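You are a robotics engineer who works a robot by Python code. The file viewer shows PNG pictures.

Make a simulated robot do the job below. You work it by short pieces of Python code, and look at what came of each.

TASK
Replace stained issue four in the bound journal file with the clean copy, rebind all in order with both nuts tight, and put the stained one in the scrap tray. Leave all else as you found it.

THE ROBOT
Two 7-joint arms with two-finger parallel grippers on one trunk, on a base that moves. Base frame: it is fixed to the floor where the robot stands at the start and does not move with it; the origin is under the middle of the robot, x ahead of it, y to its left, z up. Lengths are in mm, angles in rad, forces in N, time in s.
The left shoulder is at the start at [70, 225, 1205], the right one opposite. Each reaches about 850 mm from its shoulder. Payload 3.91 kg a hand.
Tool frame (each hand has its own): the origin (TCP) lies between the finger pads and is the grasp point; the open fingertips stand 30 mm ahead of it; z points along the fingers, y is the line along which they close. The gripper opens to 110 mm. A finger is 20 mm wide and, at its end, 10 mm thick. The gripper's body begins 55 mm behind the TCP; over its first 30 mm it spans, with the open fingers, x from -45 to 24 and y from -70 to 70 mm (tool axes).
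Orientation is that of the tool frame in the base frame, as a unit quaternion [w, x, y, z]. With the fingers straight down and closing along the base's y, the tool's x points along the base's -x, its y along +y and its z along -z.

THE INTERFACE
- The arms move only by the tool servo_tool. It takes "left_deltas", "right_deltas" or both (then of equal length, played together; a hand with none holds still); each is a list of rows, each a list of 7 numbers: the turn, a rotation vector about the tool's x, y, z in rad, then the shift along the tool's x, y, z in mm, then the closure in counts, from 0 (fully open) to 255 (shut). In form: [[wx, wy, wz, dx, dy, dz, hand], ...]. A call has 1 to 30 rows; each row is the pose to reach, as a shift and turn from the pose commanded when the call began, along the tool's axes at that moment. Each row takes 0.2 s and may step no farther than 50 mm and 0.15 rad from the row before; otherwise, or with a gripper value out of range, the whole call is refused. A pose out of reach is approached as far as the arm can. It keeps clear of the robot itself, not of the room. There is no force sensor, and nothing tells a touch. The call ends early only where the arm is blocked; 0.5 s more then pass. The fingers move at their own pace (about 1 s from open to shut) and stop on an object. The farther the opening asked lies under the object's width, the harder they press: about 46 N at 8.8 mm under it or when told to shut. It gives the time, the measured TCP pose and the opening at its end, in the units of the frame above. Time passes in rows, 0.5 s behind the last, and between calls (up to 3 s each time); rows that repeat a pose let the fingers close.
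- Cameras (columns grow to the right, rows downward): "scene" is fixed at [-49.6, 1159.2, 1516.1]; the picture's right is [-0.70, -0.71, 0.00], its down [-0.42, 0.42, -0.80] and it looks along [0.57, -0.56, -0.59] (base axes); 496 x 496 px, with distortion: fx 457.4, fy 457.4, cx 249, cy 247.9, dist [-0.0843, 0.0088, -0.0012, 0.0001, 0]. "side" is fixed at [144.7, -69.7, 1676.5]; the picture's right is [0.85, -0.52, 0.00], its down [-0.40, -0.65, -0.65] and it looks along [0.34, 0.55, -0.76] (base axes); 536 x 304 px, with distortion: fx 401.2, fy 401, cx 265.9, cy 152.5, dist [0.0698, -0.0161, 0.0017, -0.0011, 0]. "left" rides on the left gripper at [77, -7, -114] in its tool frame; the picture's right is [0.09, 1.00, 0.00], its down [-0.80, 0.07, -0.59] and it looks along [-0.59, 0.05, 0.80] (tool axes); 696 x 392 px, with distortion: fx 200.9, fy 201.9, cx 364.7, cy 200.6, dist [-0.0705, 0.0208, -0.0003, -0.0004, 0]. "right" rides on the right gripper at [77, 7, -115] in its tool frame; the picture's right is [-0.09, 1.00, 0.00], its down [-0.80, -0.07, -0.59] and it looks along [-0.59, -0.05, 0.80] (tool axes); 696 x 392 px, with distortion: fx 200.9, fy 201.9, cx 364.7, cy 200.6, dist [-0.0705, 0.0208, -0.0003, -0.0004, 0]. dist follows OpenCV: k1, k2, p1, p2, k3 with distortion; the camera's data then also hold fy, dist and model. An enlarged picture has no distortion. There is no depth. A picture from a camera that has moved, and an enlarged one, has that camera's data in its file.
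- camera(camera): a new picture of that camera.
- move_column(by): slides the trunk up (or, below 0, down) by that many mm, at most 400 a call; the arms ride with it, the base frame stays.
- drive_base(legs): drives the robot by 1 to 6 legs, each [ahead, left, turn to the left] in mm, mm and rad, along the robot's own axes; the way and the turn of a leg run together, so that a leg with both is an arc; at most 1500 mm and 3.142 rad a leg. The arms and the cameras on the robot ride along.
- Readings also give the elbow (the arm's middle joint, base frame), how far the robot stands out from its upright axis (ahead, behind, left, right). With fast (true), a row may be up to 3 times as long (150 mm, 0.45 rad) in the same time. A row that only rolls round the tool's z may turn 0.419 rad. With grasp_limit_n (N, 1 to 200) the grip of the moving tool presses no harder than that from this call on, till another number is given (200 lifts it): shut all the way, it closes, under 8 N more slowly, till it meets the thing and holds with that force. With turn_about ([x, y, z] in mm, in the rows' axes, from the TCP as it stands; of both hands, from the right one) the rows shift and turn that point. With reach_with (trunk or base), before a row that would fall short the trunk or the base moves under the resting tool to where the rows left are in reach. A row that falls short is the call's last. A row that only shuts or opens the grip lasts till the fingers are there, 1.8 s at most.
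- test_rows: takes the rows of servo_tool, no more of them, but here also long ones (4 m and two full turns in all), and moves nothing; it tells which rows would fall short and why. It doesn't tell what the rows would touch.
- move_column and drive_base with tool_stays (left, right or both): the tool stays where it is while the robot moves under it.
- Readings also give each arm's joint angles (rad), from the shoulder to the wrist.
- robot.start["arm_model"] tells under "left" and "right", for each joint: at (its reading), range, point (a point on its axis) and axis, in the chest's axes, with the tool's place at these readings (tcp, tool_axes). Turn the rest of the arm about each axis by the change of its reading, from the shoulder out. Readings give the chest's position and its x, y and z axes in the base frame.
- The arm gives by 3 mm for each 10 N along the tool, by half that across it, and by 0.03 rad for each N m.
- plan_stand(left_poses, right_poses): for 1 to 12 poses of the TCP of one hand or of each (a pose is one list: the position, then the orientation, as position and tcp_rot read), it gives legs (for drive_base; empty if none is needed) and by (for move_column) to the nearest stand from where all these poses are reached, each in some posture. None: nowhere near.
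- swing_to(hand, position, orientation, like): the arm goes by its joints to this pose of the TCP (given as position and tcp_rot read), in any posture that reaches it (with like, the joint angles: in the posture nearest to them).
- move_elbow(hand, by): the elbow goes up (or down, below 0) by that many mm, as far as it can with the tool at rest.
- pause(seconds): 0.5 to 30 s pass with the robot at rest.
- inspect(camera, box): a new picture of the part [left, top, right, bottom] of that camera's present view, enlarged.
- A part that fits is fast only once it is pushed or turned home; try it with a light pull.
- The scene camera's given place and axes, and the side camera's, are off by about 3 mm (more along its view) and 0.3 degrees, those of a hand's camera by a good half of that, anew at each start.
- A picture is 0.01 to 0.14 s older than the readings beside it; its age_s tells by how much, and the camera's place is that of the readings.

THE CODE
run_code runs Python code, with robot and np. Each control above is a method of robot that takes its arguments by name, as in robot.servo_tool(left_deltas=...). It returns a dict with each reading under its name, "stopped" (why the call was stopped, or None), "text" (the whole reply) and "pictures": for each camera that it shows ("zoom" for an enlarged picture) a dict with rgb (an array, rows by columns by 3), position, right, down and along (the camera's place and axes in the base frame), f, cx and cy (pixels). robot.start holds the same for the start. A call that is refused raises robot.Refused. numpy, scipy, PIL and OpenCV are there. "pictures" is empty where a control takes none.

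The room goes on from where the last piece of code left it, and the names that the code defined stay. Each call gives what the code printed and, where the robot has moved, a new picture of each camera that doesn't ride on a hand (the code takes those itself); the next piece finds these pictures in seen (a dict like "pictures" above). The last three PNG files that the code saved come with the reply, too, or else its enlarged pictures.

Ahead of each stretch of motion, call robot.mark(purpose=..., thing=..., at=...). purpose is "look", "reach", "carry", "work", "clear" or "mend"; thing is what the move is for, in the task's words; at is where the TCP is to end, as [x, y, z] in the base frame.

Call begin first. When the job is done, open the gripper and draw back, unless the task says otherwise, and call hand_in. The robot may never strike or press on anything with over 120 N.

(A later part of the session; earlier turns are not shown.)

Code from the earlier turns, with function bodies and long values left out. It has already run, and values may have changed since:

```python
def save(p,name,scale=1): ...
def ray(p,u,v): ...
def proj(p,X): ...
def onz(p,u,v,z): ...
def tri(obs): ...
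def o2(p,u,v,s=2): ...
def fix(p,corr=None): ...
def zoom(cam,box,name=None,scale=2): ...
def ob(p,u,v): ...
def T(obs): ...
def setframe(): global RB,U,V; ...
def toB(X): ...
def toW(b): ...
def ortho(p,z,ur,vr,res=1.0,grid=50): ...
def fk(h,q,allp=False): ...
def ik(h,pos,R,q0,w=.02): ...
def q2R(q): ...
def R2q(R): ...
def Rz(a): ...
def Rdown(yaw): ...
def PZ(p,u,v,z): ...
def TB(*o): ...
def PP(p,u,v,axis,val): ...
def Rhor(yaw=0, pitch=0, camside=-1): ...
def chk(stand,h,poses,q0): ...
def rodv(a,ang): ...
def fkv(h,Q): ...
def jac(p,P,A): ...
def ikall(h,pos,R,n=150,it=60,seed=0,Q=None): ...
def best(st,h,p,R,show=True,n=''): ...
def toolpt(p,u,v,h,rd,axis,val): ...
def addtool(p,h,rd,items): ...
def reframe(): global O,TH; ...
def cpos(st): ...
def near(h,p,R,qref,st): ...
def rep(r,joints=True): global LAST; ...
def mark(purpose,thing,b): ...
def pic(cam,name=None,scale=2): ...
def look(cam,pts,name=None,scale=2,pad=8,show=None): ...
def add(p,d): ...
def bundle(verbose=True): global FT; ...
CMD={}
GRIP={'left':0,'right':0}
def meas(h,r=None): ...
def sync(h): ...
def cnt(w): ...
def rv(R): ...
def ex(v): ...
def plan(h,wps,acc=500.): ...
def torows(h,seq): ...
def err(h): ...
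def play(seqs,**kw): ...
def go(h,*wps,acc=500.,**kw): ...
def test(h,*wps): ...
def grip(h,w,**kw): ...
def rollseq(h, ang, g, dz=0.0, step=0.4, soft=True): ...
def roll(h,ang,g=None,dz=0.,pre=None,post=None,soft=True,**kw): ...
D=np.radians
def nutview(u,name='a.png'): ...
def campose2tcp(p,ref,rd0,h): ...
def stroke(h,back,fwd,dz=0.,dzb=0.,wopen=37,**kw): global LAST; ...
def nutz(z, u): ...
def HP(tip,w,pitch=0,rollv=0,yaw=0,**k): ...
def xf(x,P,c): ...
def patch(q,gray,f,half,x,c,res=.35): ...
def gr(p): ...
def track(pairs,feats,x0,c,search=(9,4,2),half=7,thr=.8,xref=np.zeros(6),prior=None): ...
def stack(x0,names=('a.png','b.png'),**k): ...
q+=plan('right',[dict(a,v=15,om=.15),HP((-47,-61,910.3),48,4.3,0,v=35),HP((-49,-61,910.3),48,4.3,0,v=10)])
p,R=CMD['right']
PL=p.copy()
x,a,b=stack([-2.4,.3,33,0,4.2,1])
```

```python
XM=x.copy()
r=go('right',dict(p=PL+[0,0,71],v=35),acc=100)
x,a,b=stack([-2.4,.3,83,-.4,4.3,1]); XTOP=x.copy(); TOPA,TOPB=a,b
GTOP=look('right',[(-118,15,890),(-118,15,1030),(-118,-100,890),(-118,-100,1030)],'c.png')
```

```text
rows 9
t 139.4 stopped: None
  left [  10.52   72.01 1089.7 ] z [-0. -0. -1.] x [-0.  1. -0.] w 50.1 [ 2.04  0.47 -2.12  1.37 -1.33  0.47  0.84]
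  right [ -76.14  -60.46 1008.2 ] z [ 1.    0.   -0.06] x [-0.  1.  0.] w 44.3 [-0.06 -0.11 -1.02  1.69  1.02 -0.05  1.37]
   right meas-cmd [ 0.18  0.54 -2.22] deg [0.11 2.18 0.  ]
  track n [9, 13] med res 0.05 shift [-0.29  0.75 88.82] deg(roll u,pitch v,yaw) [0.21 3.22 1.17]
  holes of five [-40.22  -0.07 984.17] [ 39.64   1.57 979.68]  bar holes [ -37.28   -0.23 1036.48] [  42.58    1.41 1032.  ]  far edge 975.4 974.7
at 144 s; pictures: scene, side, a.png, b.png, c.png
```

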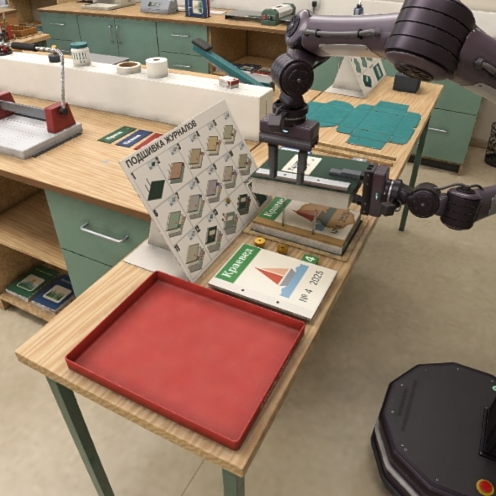

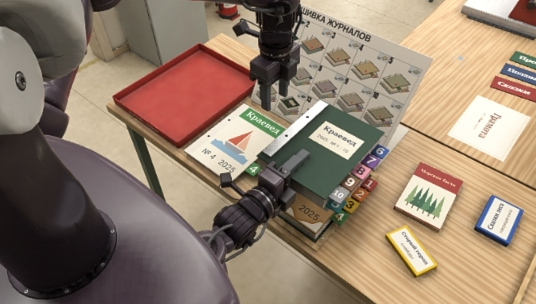

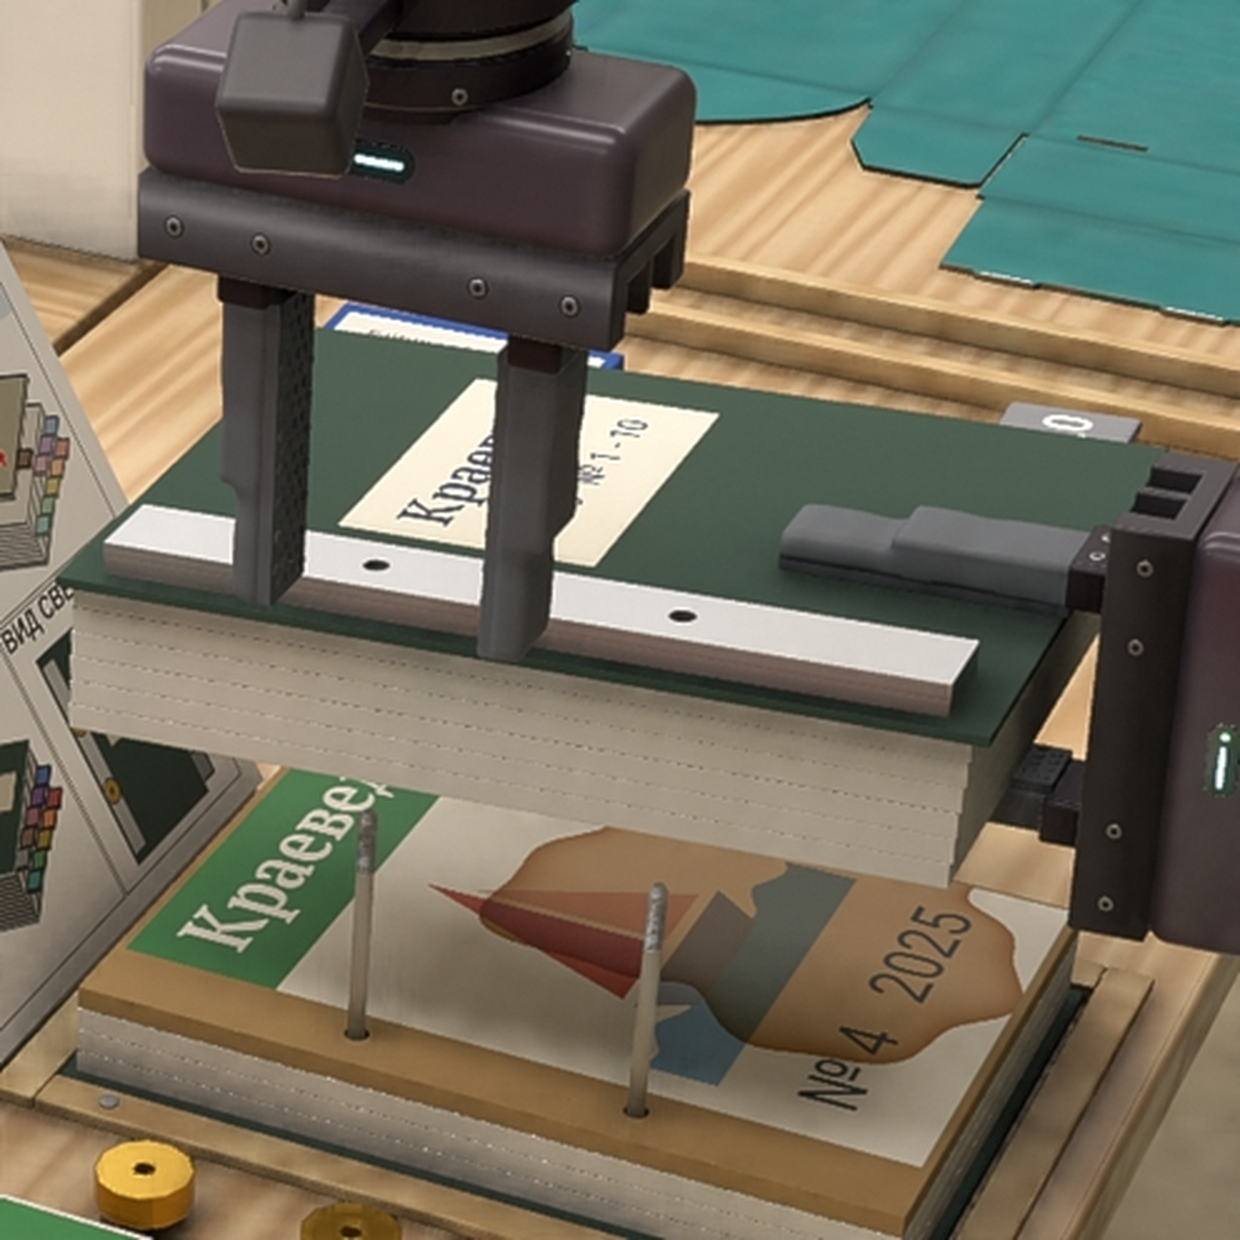

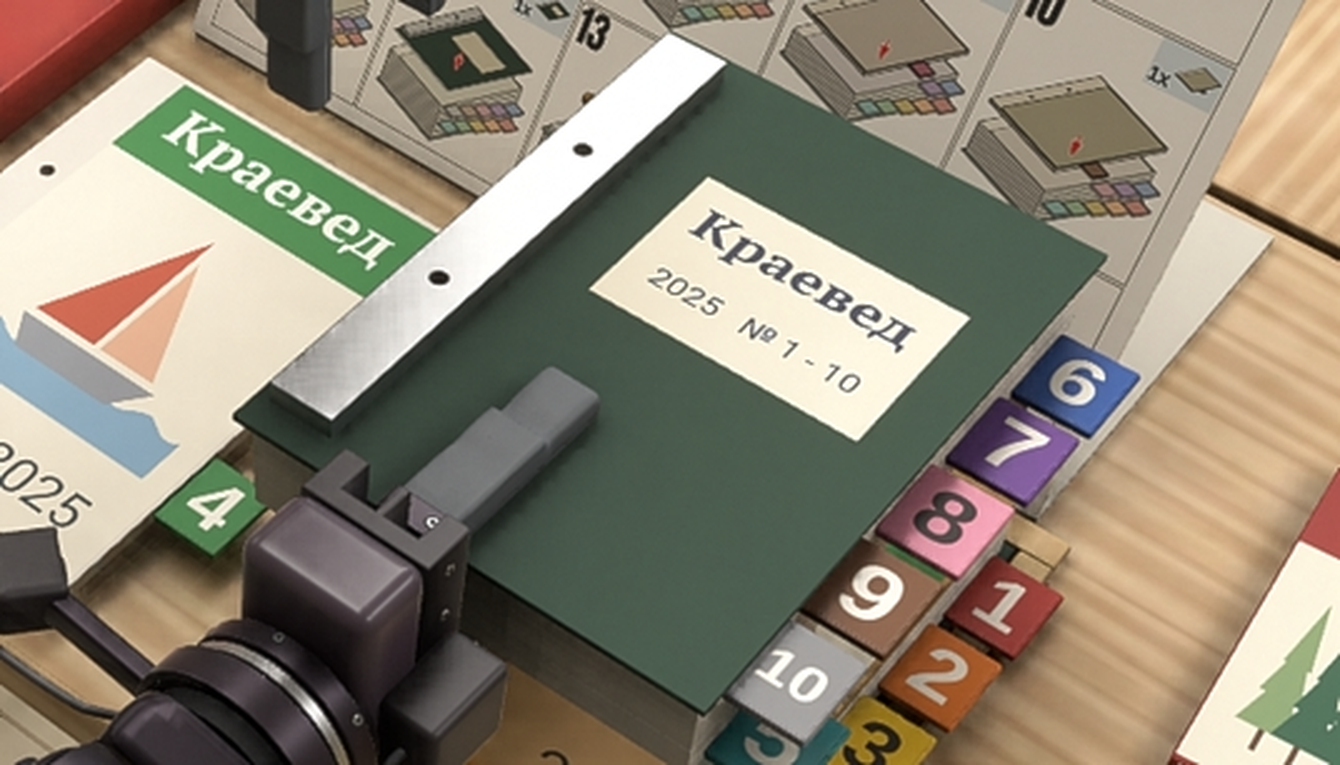

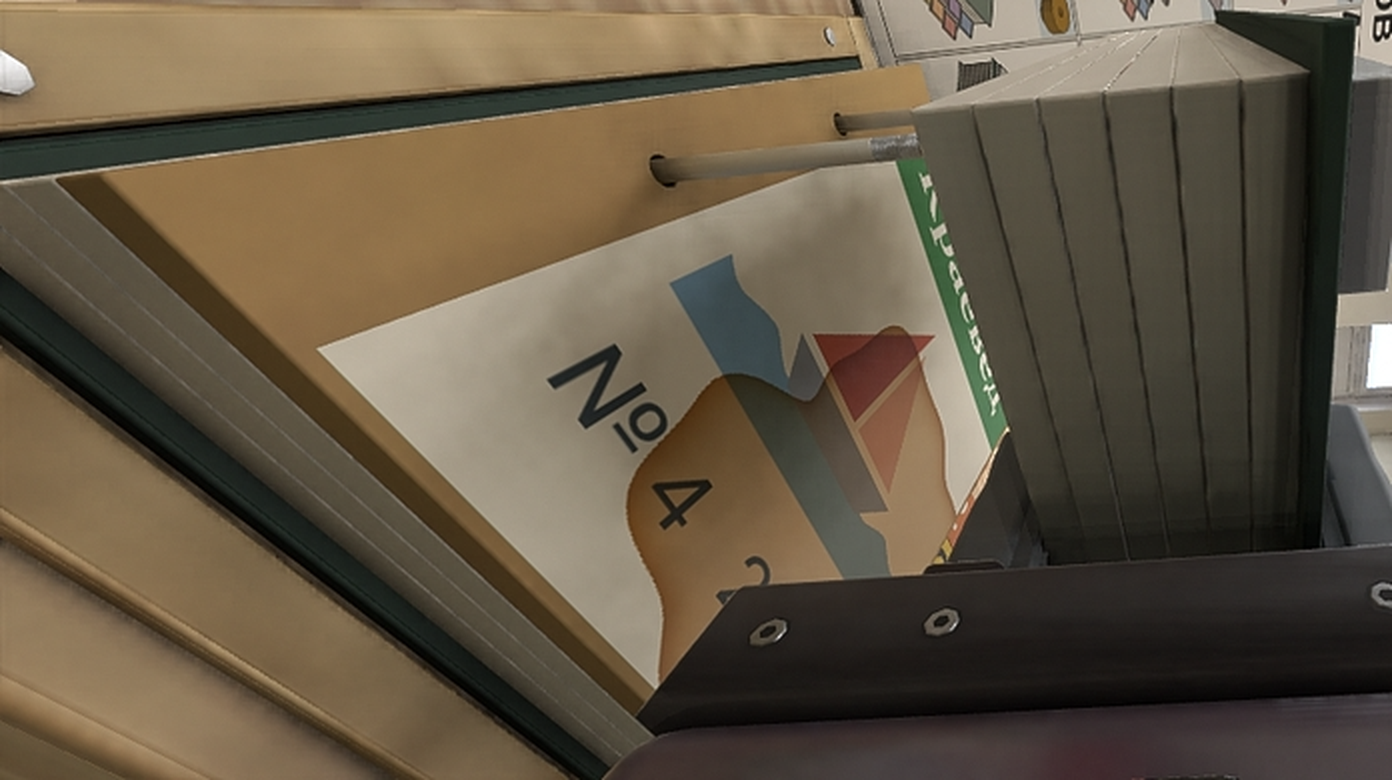

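```python
PTOP=CMD['right'][0].copy()
mark('carry','upper issues',PTOP+[0,-295,0])
r=go('right',dict(p=PTOP+[0,-295,0],v=130),acc=170)
H0=look('side',[(-125,20,890),(125,20,970),(-125,-185,880),(125,-185,890)],'a.png',2.5)
H1=look('scene',[(-125,20,865),(125,20,970),(-125,-185,890),(125,-160,890),(125,20,865)],'b.png',2.5)
mark('reach','stained issue four',(-46,-165.5,945))
r=go('left',dict(p=(-40,-140,1030),r=70,v=200),dict(p=(-45,-165.5,945),w=47,v=120))
H2=look('left',[(-85,-150,890),(-5,-150,890),(-85,-190,890),(-5,-190,890),(-45,-165,915)],'c.png',show=[(-64,-181.3,891.1),(-28,-181.3,891.1)])
```

```text
rows 16
t 148.1 stopped: None
  left [  10.7    69.73 1090.  ] z [-0. -0. -1.] x [-0.  1. -0.] w 50.1 [ 2.04  0.47 -2.12  1.37 -1.33  0.47  0.84]
  right [ -74.02 -356.38 1007.5 ] z [ 1.    0.01 -0.05] x [-0.01  1.   -0.  ] w 44.3 [-0.34  0.78 -0.55  2.15  0.76 -0.22  1.98]
   right meas-cmd [ 2.3  -0.38 -2.92] deg [-0.04  1.97  0.34]
rows 11
t 153.9 stopped: None
  left [ -43.8  -165.63  946.2 ] z [-0.01  0.   -1.  ] x [-0.01  1.    0.  ] w 47.0 [ 1.7  -0.06 -2.06  1.2  -1.15  0.29  1.29]
  right [ -74.02 -356.38 1007.6 ] z [ 1.    0.01 -0.05] x [-0.01  1.   -0.  ] w 44.3 [-0.33  0.78 -0.56  2.14  0.76 -0.22  1.98]
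   left meas-cmd [ 1.2  -0.13  1.2 ] deg [0.05 0.32 0.33]
left (-64, -181.3, 891.1) [420. 528.]
left (-28, -181.3, 891.1) [877. 567.]
at 155 s; pictures: scene, side, a.png, b.png, c.png
```

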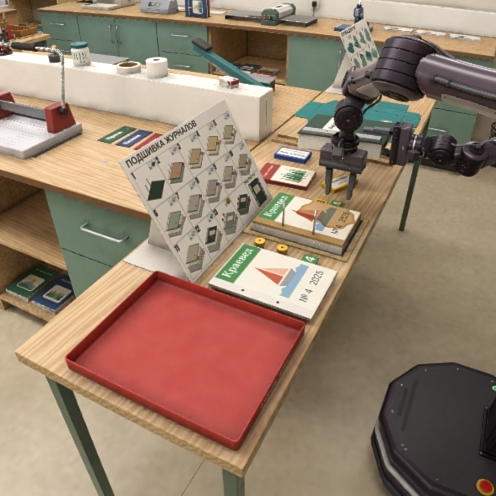

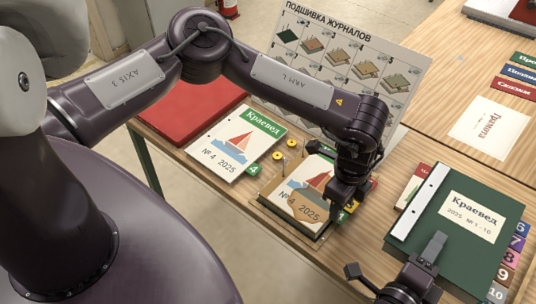

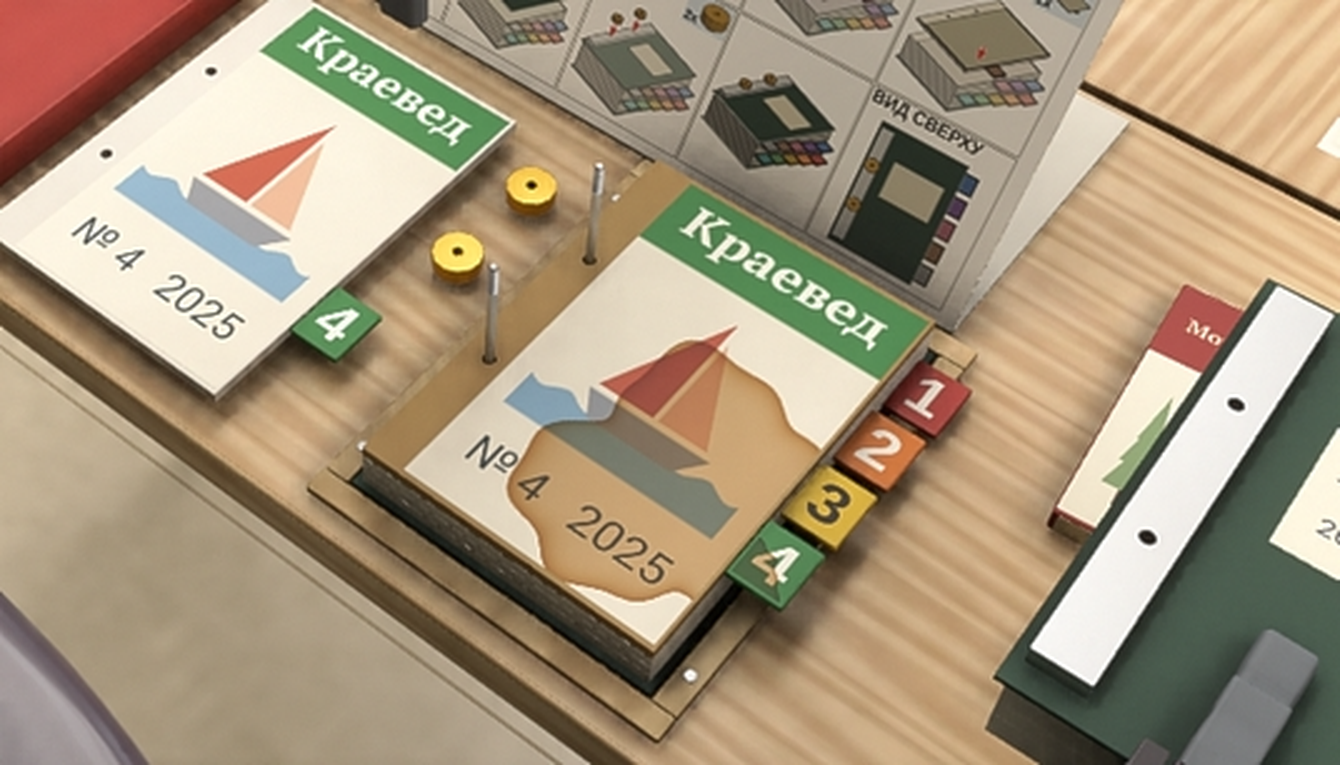

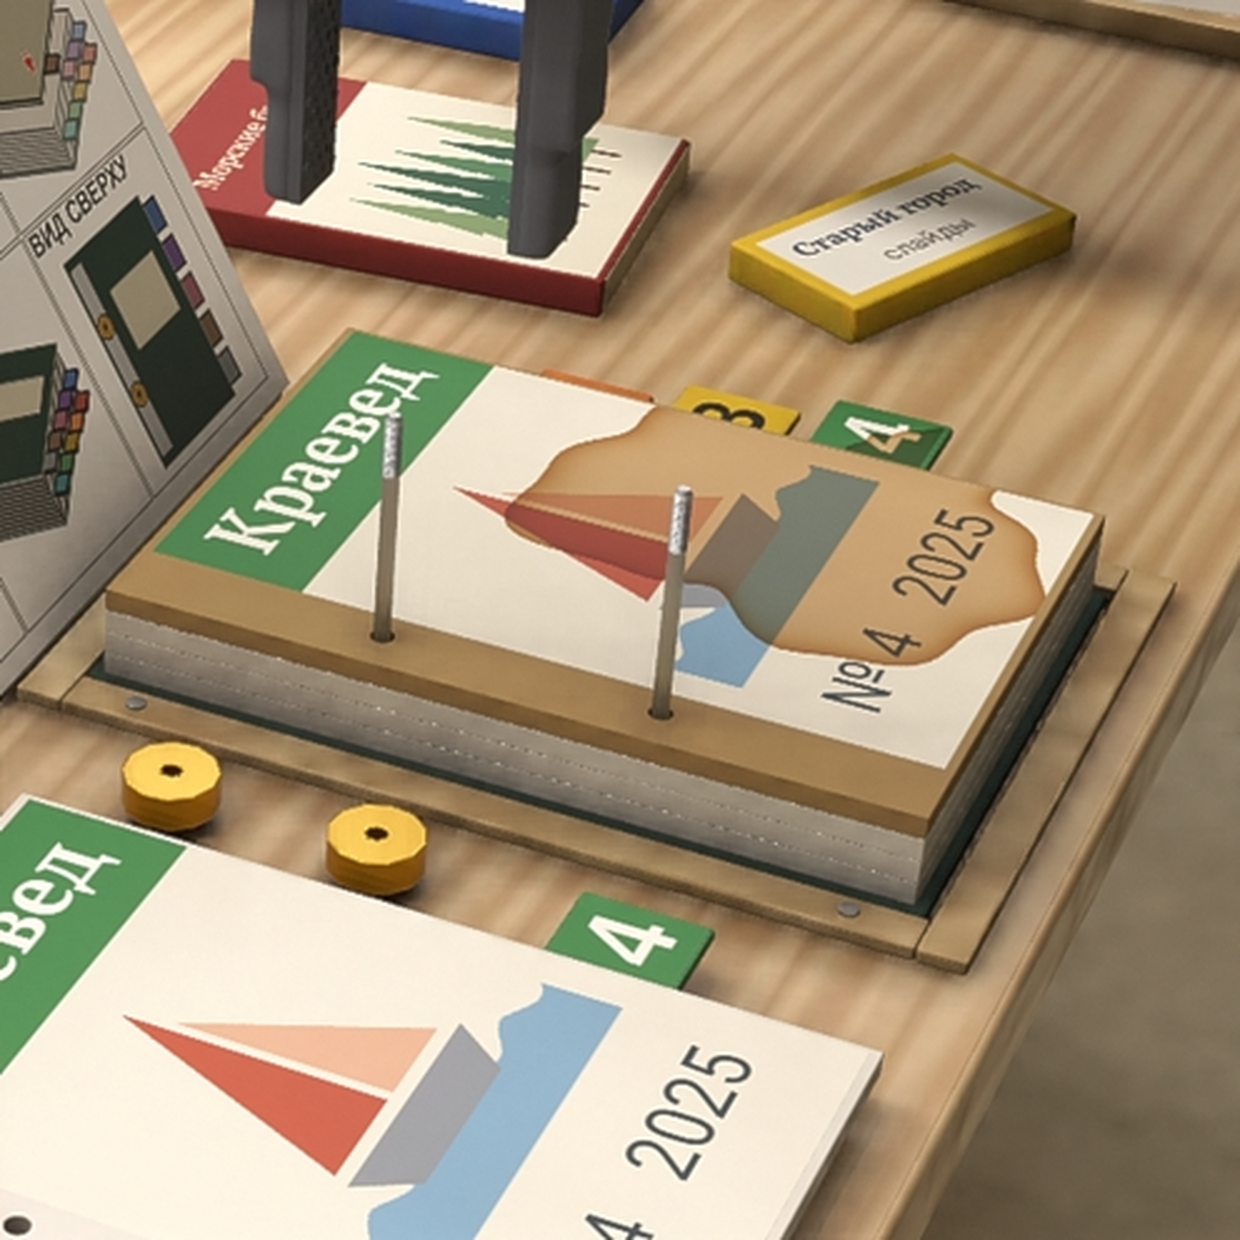

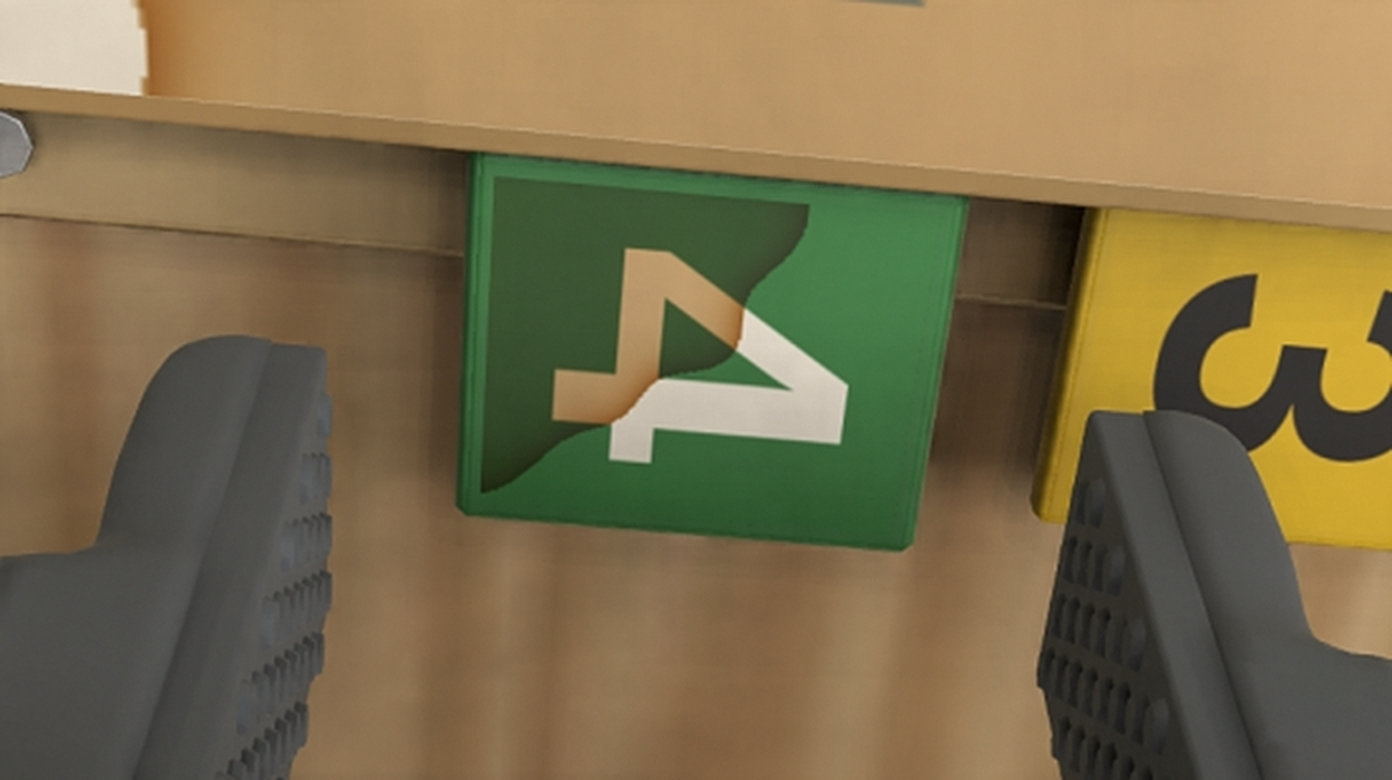

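```python
print('postN',TB((H0,494,266),(H1,684,489)),'postF',TB((H0,599,166),(H1,394,414)))
print('holeN',TB((H0,489,359),(H1,661,713)),'holeF',TB((H0,589,260),(H1,383,636)))
print('tab ON',TB((H0,779,604),(H1,953,426)),'tab OF',TB((H0,826,553),(H1,838,400)))
print('NR',TB((H0,654,652),(H1,1106,514)),'NL',TB((H0,362,452),(H1,924,820)))
print('hand cam tab',[PZ(H2,*p,891.1) for p in [(461,513),(911,549),(473,153),(969,197)]])
print('hand cam pads',[PZ(H2,*p,916) for p in [(325,350),(1092,412)]])
H3=look('scene',[(-85,-150,885),(-5,-150,885),(-85,-190,930),(-5,-190,930)],'a.png',2.5)
H4=look('side',[(-85,-150,885),(-5,-150,885),(-85,-190,930),(-5,-190,930)],'b.png',2.5)
```

```text
postN (array([-38.94,   0.82, 961.79]), array([0.05, 0.05])) postF (array([ 40.99,   0.9 , 962.06]), array([0.24, 0.24]))
holeN (array([-39.11,   0.51, 892.56]), array([0.04, 0.04])) holeF (array([ 40.77,   0.65, 892.85]), array([0.07, 0.07]))
tab ON (array([ -62.85, -179.01,  892.84]), array([0.52, 0.52])) tab OF (array([ -27.19, -180.44,  891.54]), array([0.76, 0.76]))
NR (array([-116.59, -151.05,  892.91]), array([0.12, 0.12])) NL (array([-116.23,   13.02,  890.37]), array([1.16, 1.16]))
hand cam tab [array([ -60.87, -179.68,  891.1 ]), array([ -25.61, -179.43,  891.1 ]), array([ -61.04, -150.83,  891.1 ]), array([ -25.56, -150.67,  891.1 ])]
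hand cam pads [array([ -68.27, -155.1 ,  916.  ]), array([ -18.84, -154.66,  916.  ])]
at 159 s; pictures: a.png, b.png
```

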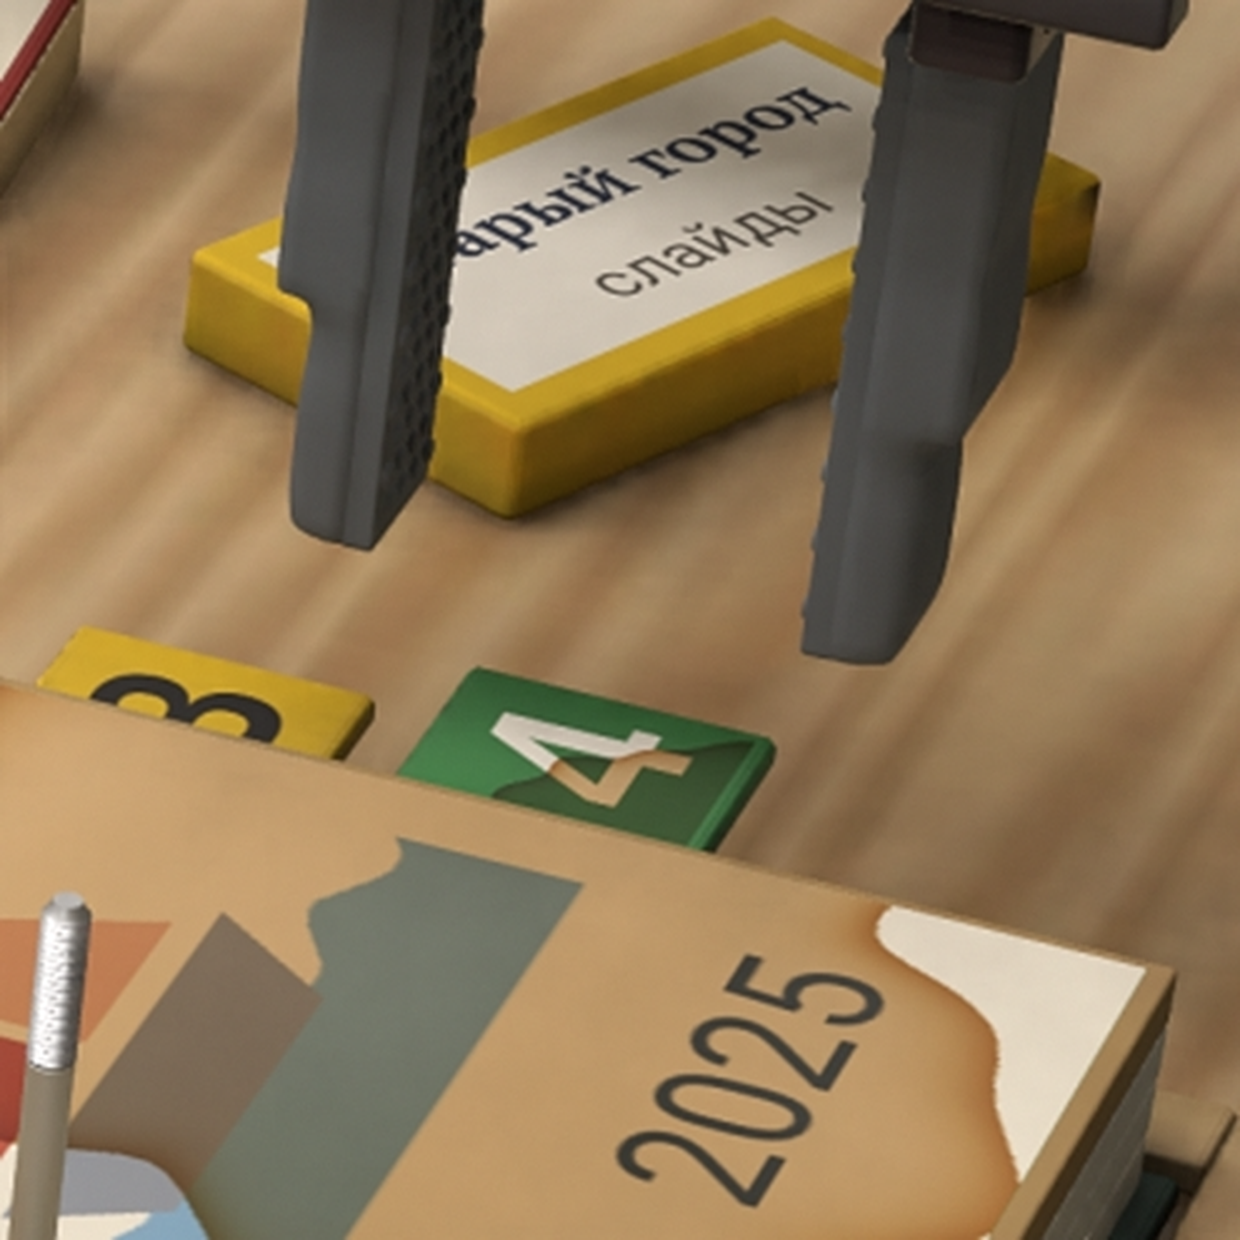

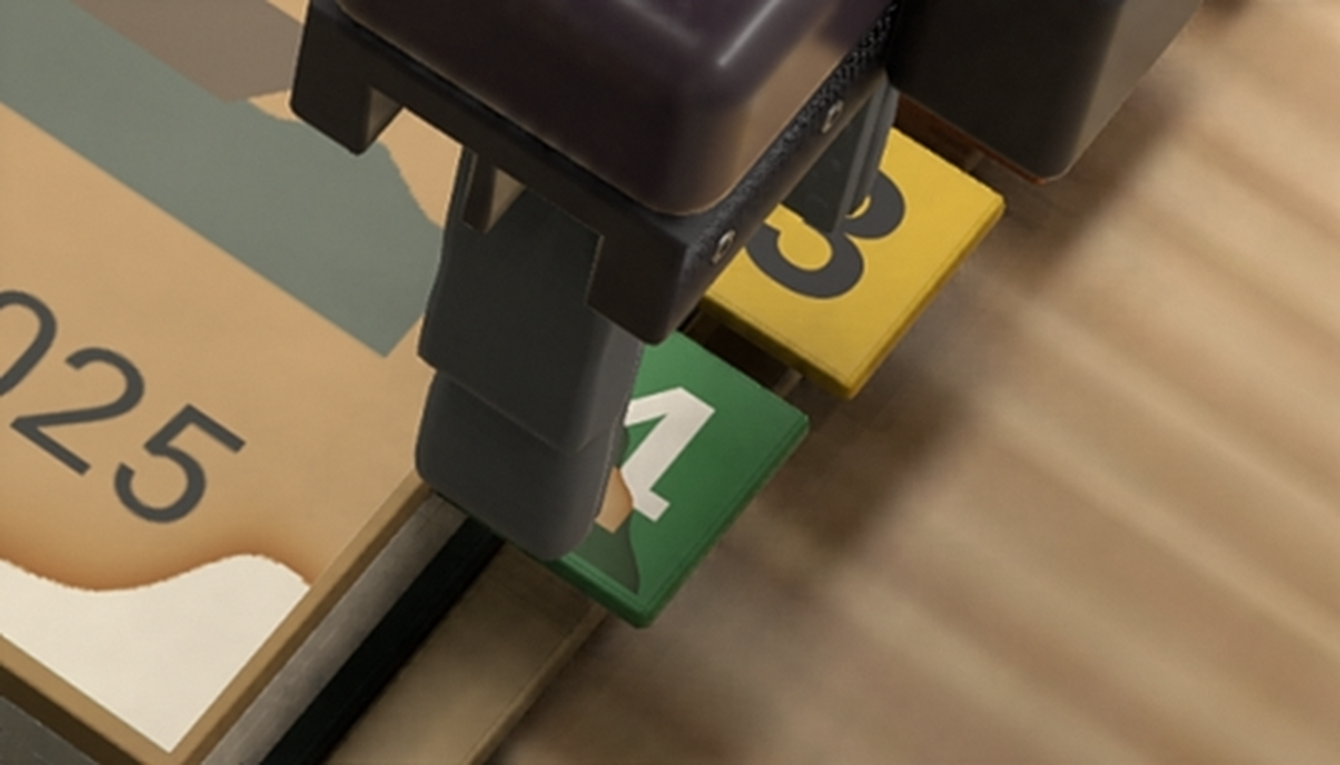

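```python
print('tips',PP(H3,372,549,1,-155.7),PP(H3,802,652,1,-155.7),'tab',PP(H3,476,667,1,-180.5),PP(H3,772,740,1,-180.5))
tipz=(PP(H3,372,549,1,-155.7)[2]+PP(H3,802,652,1,-155.7)[2])/2; tabz=(PP(H3,476,667,1,-180.5)[2]+PP(H3,772,740,1,-180.5)[2])/2
zg=945-(tipz-tabz)-4.8; print(tipz,tabz,zg)
assert 912<zg<918
mark('reach','stained issue four',(-44.8,-164.5,zg))
r=go('left',dict(p=(-44.8,-164.5,zg),v=50),acc=200)
r=grip('left',0)
H5=look('left',[(-85,-150,890),(-5,-150,890),(-85,-190,890),(-5,-190,890)],'a.png')
mark('carry','stained issue four',(-44.8,-164.5,zg+80))
r=go('left',dict(p=(-44.8,-164.5,zg+15),v=25),acc=150)
H6=look('scene',[(-125,20,865),(125,20,970),(-125,-185,930),(125,-160,900),(125,20,865)],'b.png',2.5)
H7=look('left',[(-85,-150,905),(-5,-150,905),(-85,-190,905),(-5,-190,905)],'c.png')
```

```text
tips [ -21.37 -155.7   917.08] [ -70.09 -155.7   917.06] tab [ -28.1  -180.5   891.15] [ -62.55 -180.5   890.99]
917.0727426344633 891.0678458347398 914.1951032002765
rows 5
t 161.4 stopped: None
  left [ -44.66 -165.34  914.9 ] z [-0.01  0.   -1.  ] x [-0.01  1.    0.  ] w 47.0 [ 1.64 -0.08 -2.09  1.15 -1.11  0.26  1.27]
  right [ -74.02 -356.38 1007.5 ] z [ 1.    0.01 -0.05] x [-0.01  1.   -0.  ] w 44.3 [-0.33  0.78 -0.56  2.14  0.76 -0.22  1.98]
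   left meas-cmd [ 0.14 -0.84  0.7 ] deg [0.05 0.32 0.33]
t 163.0 stopped: None
  left [ -45.07 -164.99  914.7 ] z [-0.01  0.   -1.  ] x [-0.  1.  0.] w 35.4 [ 1.64 -0.07 -2.09  1.15 -1.11  0.27  1.27]
  right [ -73.86 -356.54 1007.5 ] z [ 1.    0.01 -0.05] x [-0.01  1.    0.  ] w 44.3 [-0.33  0.78 -0.56  2.14  0.76 -0.22  1.98]
   left meas-cmd [-0.27 -0.49  0.5 ] deg [0.14 0.39 0.07]
rows 4
t 165.2 stopped: None
  left [ -45.1  -165.09  929.6 ] z [-0.01 -0.   -1.  ] x [-0.  1. -0.] w 35.4 [ 1.66 -0.06 -2.06  1.18 -1.13  0.27  1.28]
  right [ -73.92 -356.42 1007.4 ] z [ 1.    0.01 -0.05] x [-0.01  1.   -0.  ] w 44.3 [-0.33  0.78 -0.56  2.14  0.76 -0.22  1.98]
   left meas-cmd [-0.3  -0.59  0.4 ] deg [-0.11  0.35  0.17]
at 168 s; pictures: scene, side, a.png, b.png, c.png
```

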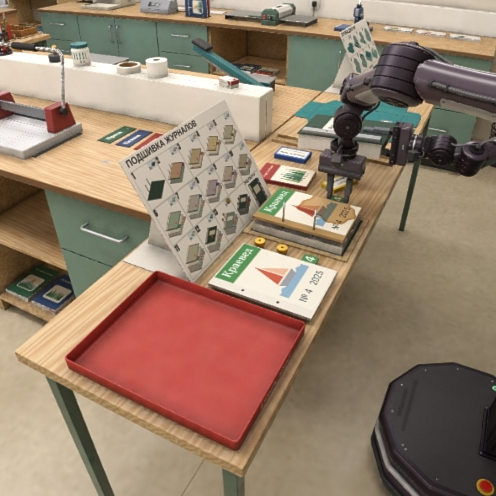

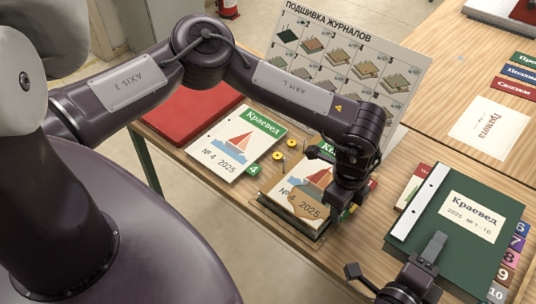

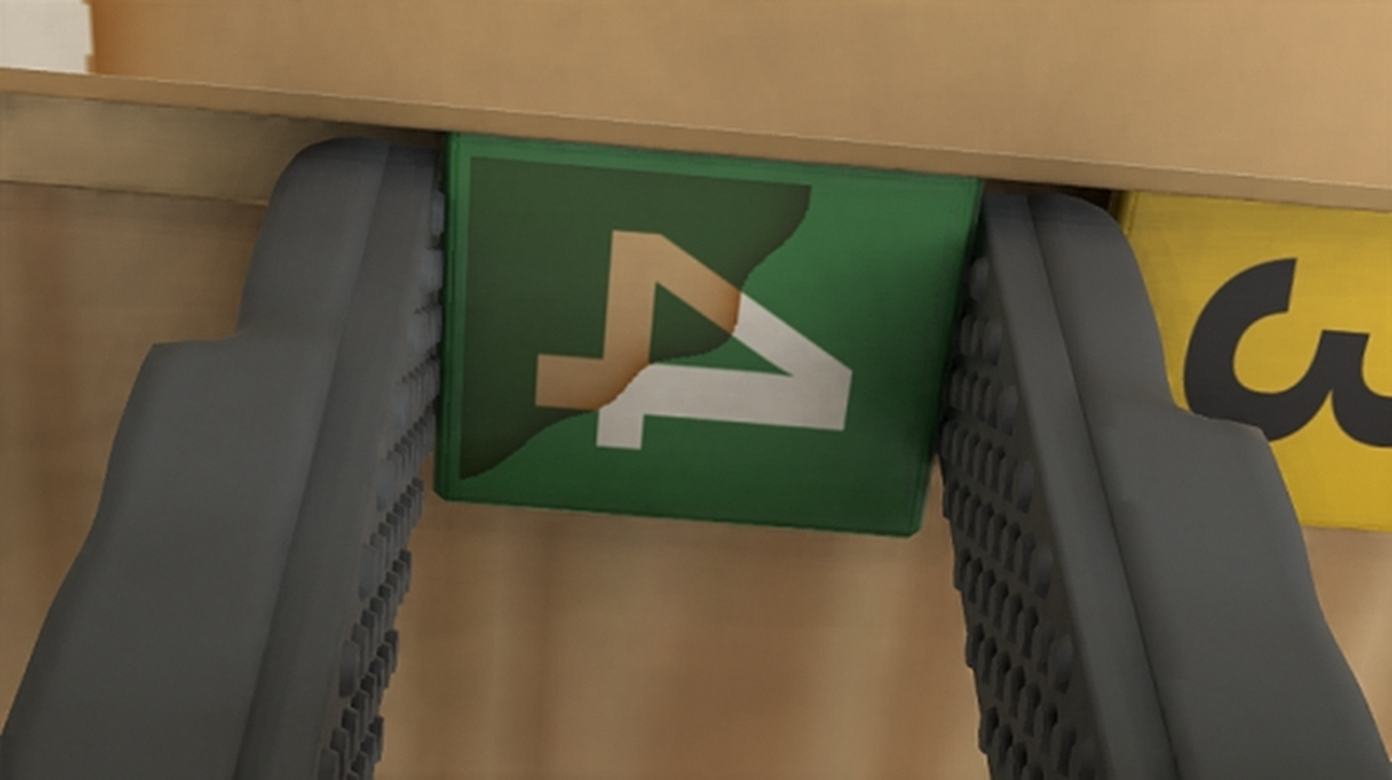

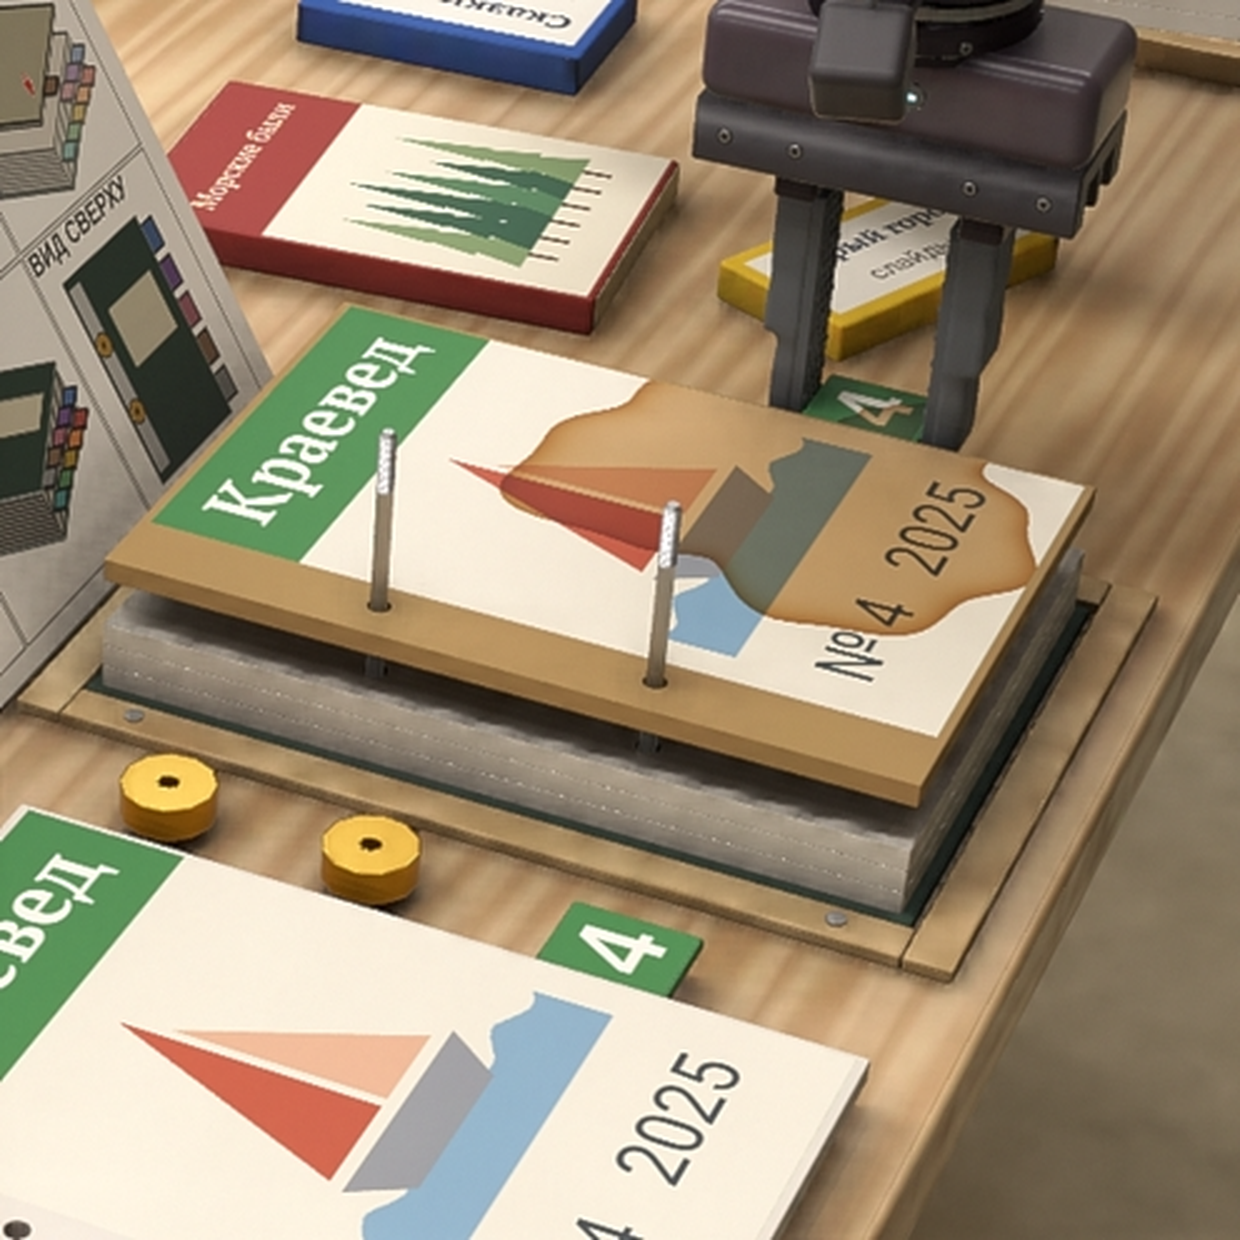

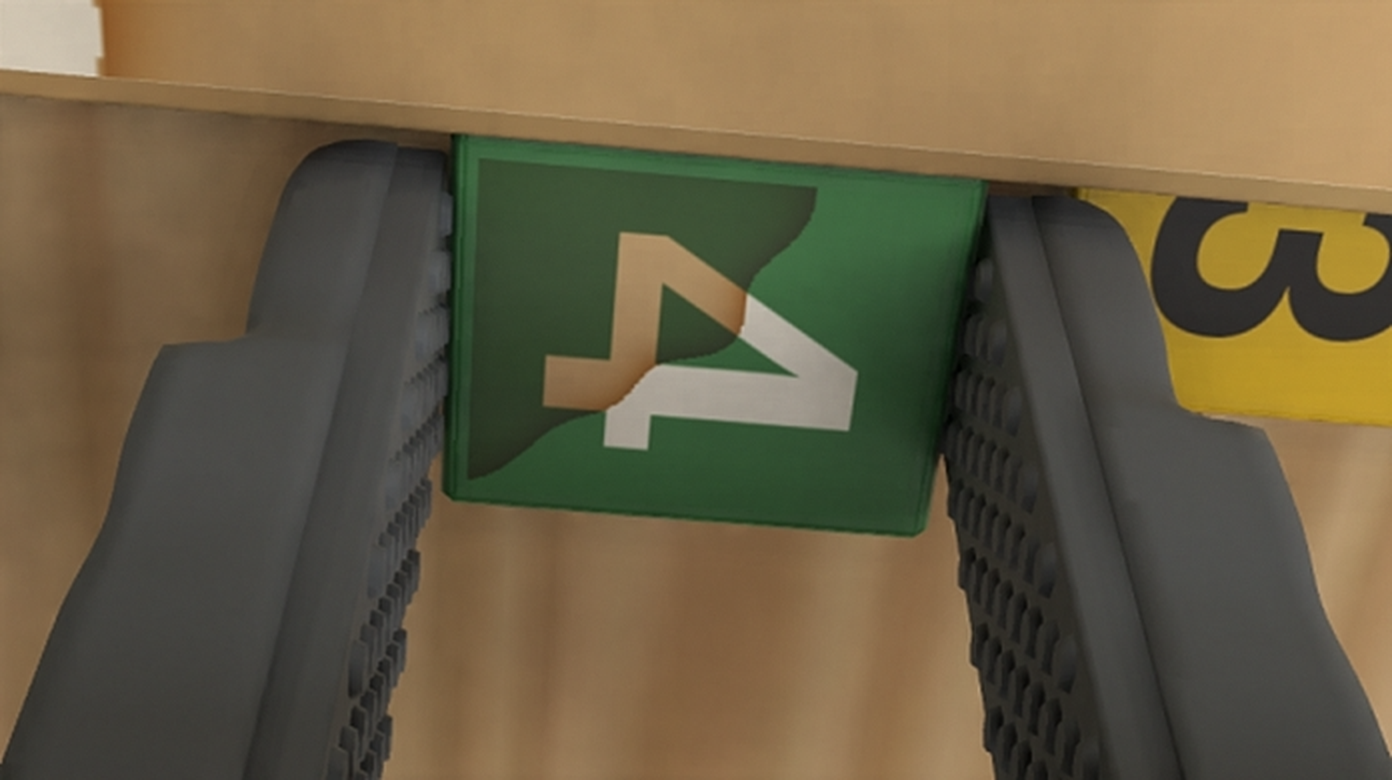

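```python
x0,y0,_=CMD['left'][0]
W=[dict(p=(x0,y0,1002),v=55),dict(p=(x0,y0,1012),v=55,r=5),dict(p=(-25,200,1008),v=190,r=60),dict(p=(-5,344,985),v=190,r=50),dict(p=(-5,344,903),v=110),dict(p=(-5,344,890.7),v=25)]
test('left',*W)
mark('carry','stained issue four',(-5,344,890.7))
r=go('left',*W,acc=300)
I1=look('scene',[(-130,280,860),(225,280,900),(-130,565,860),(225,565,860)],'a.png',2.5)
I2=look('left',[(-45,370,866),(35,370,866),(-45,315,866),(35,315,866)],'b.png')
I3=look('side',[(-125,20,890),(125,20,970),(-125,-185,880),(125,-185,890)],'c.png',2.5)
```

```text
every row is in reach
rows 29
t 176.5 stopped: None
  left [ -6.86 344.99 894.8 ] z [-0.  0. -1.] x [-0.  1.  0.] w 35.4 [ 1.56  0.82 -2.14  0.93 -1.09  0.32  0.19]
  right [ -75.54 -355.56 1007.3 ] z [ 1.    0.01 -0.05] x [-0.01  1.   -0.  ] w 44.3 [-0.33  0.78 -0.56  2.14  0.76 -0.22  1.98]
   left meas-cmd [-1.86  0.99  4.1 ] deg [0.03 0.16 0.17]
at 181 s; pictures: scene, side, a.png, b.png, c.png
```

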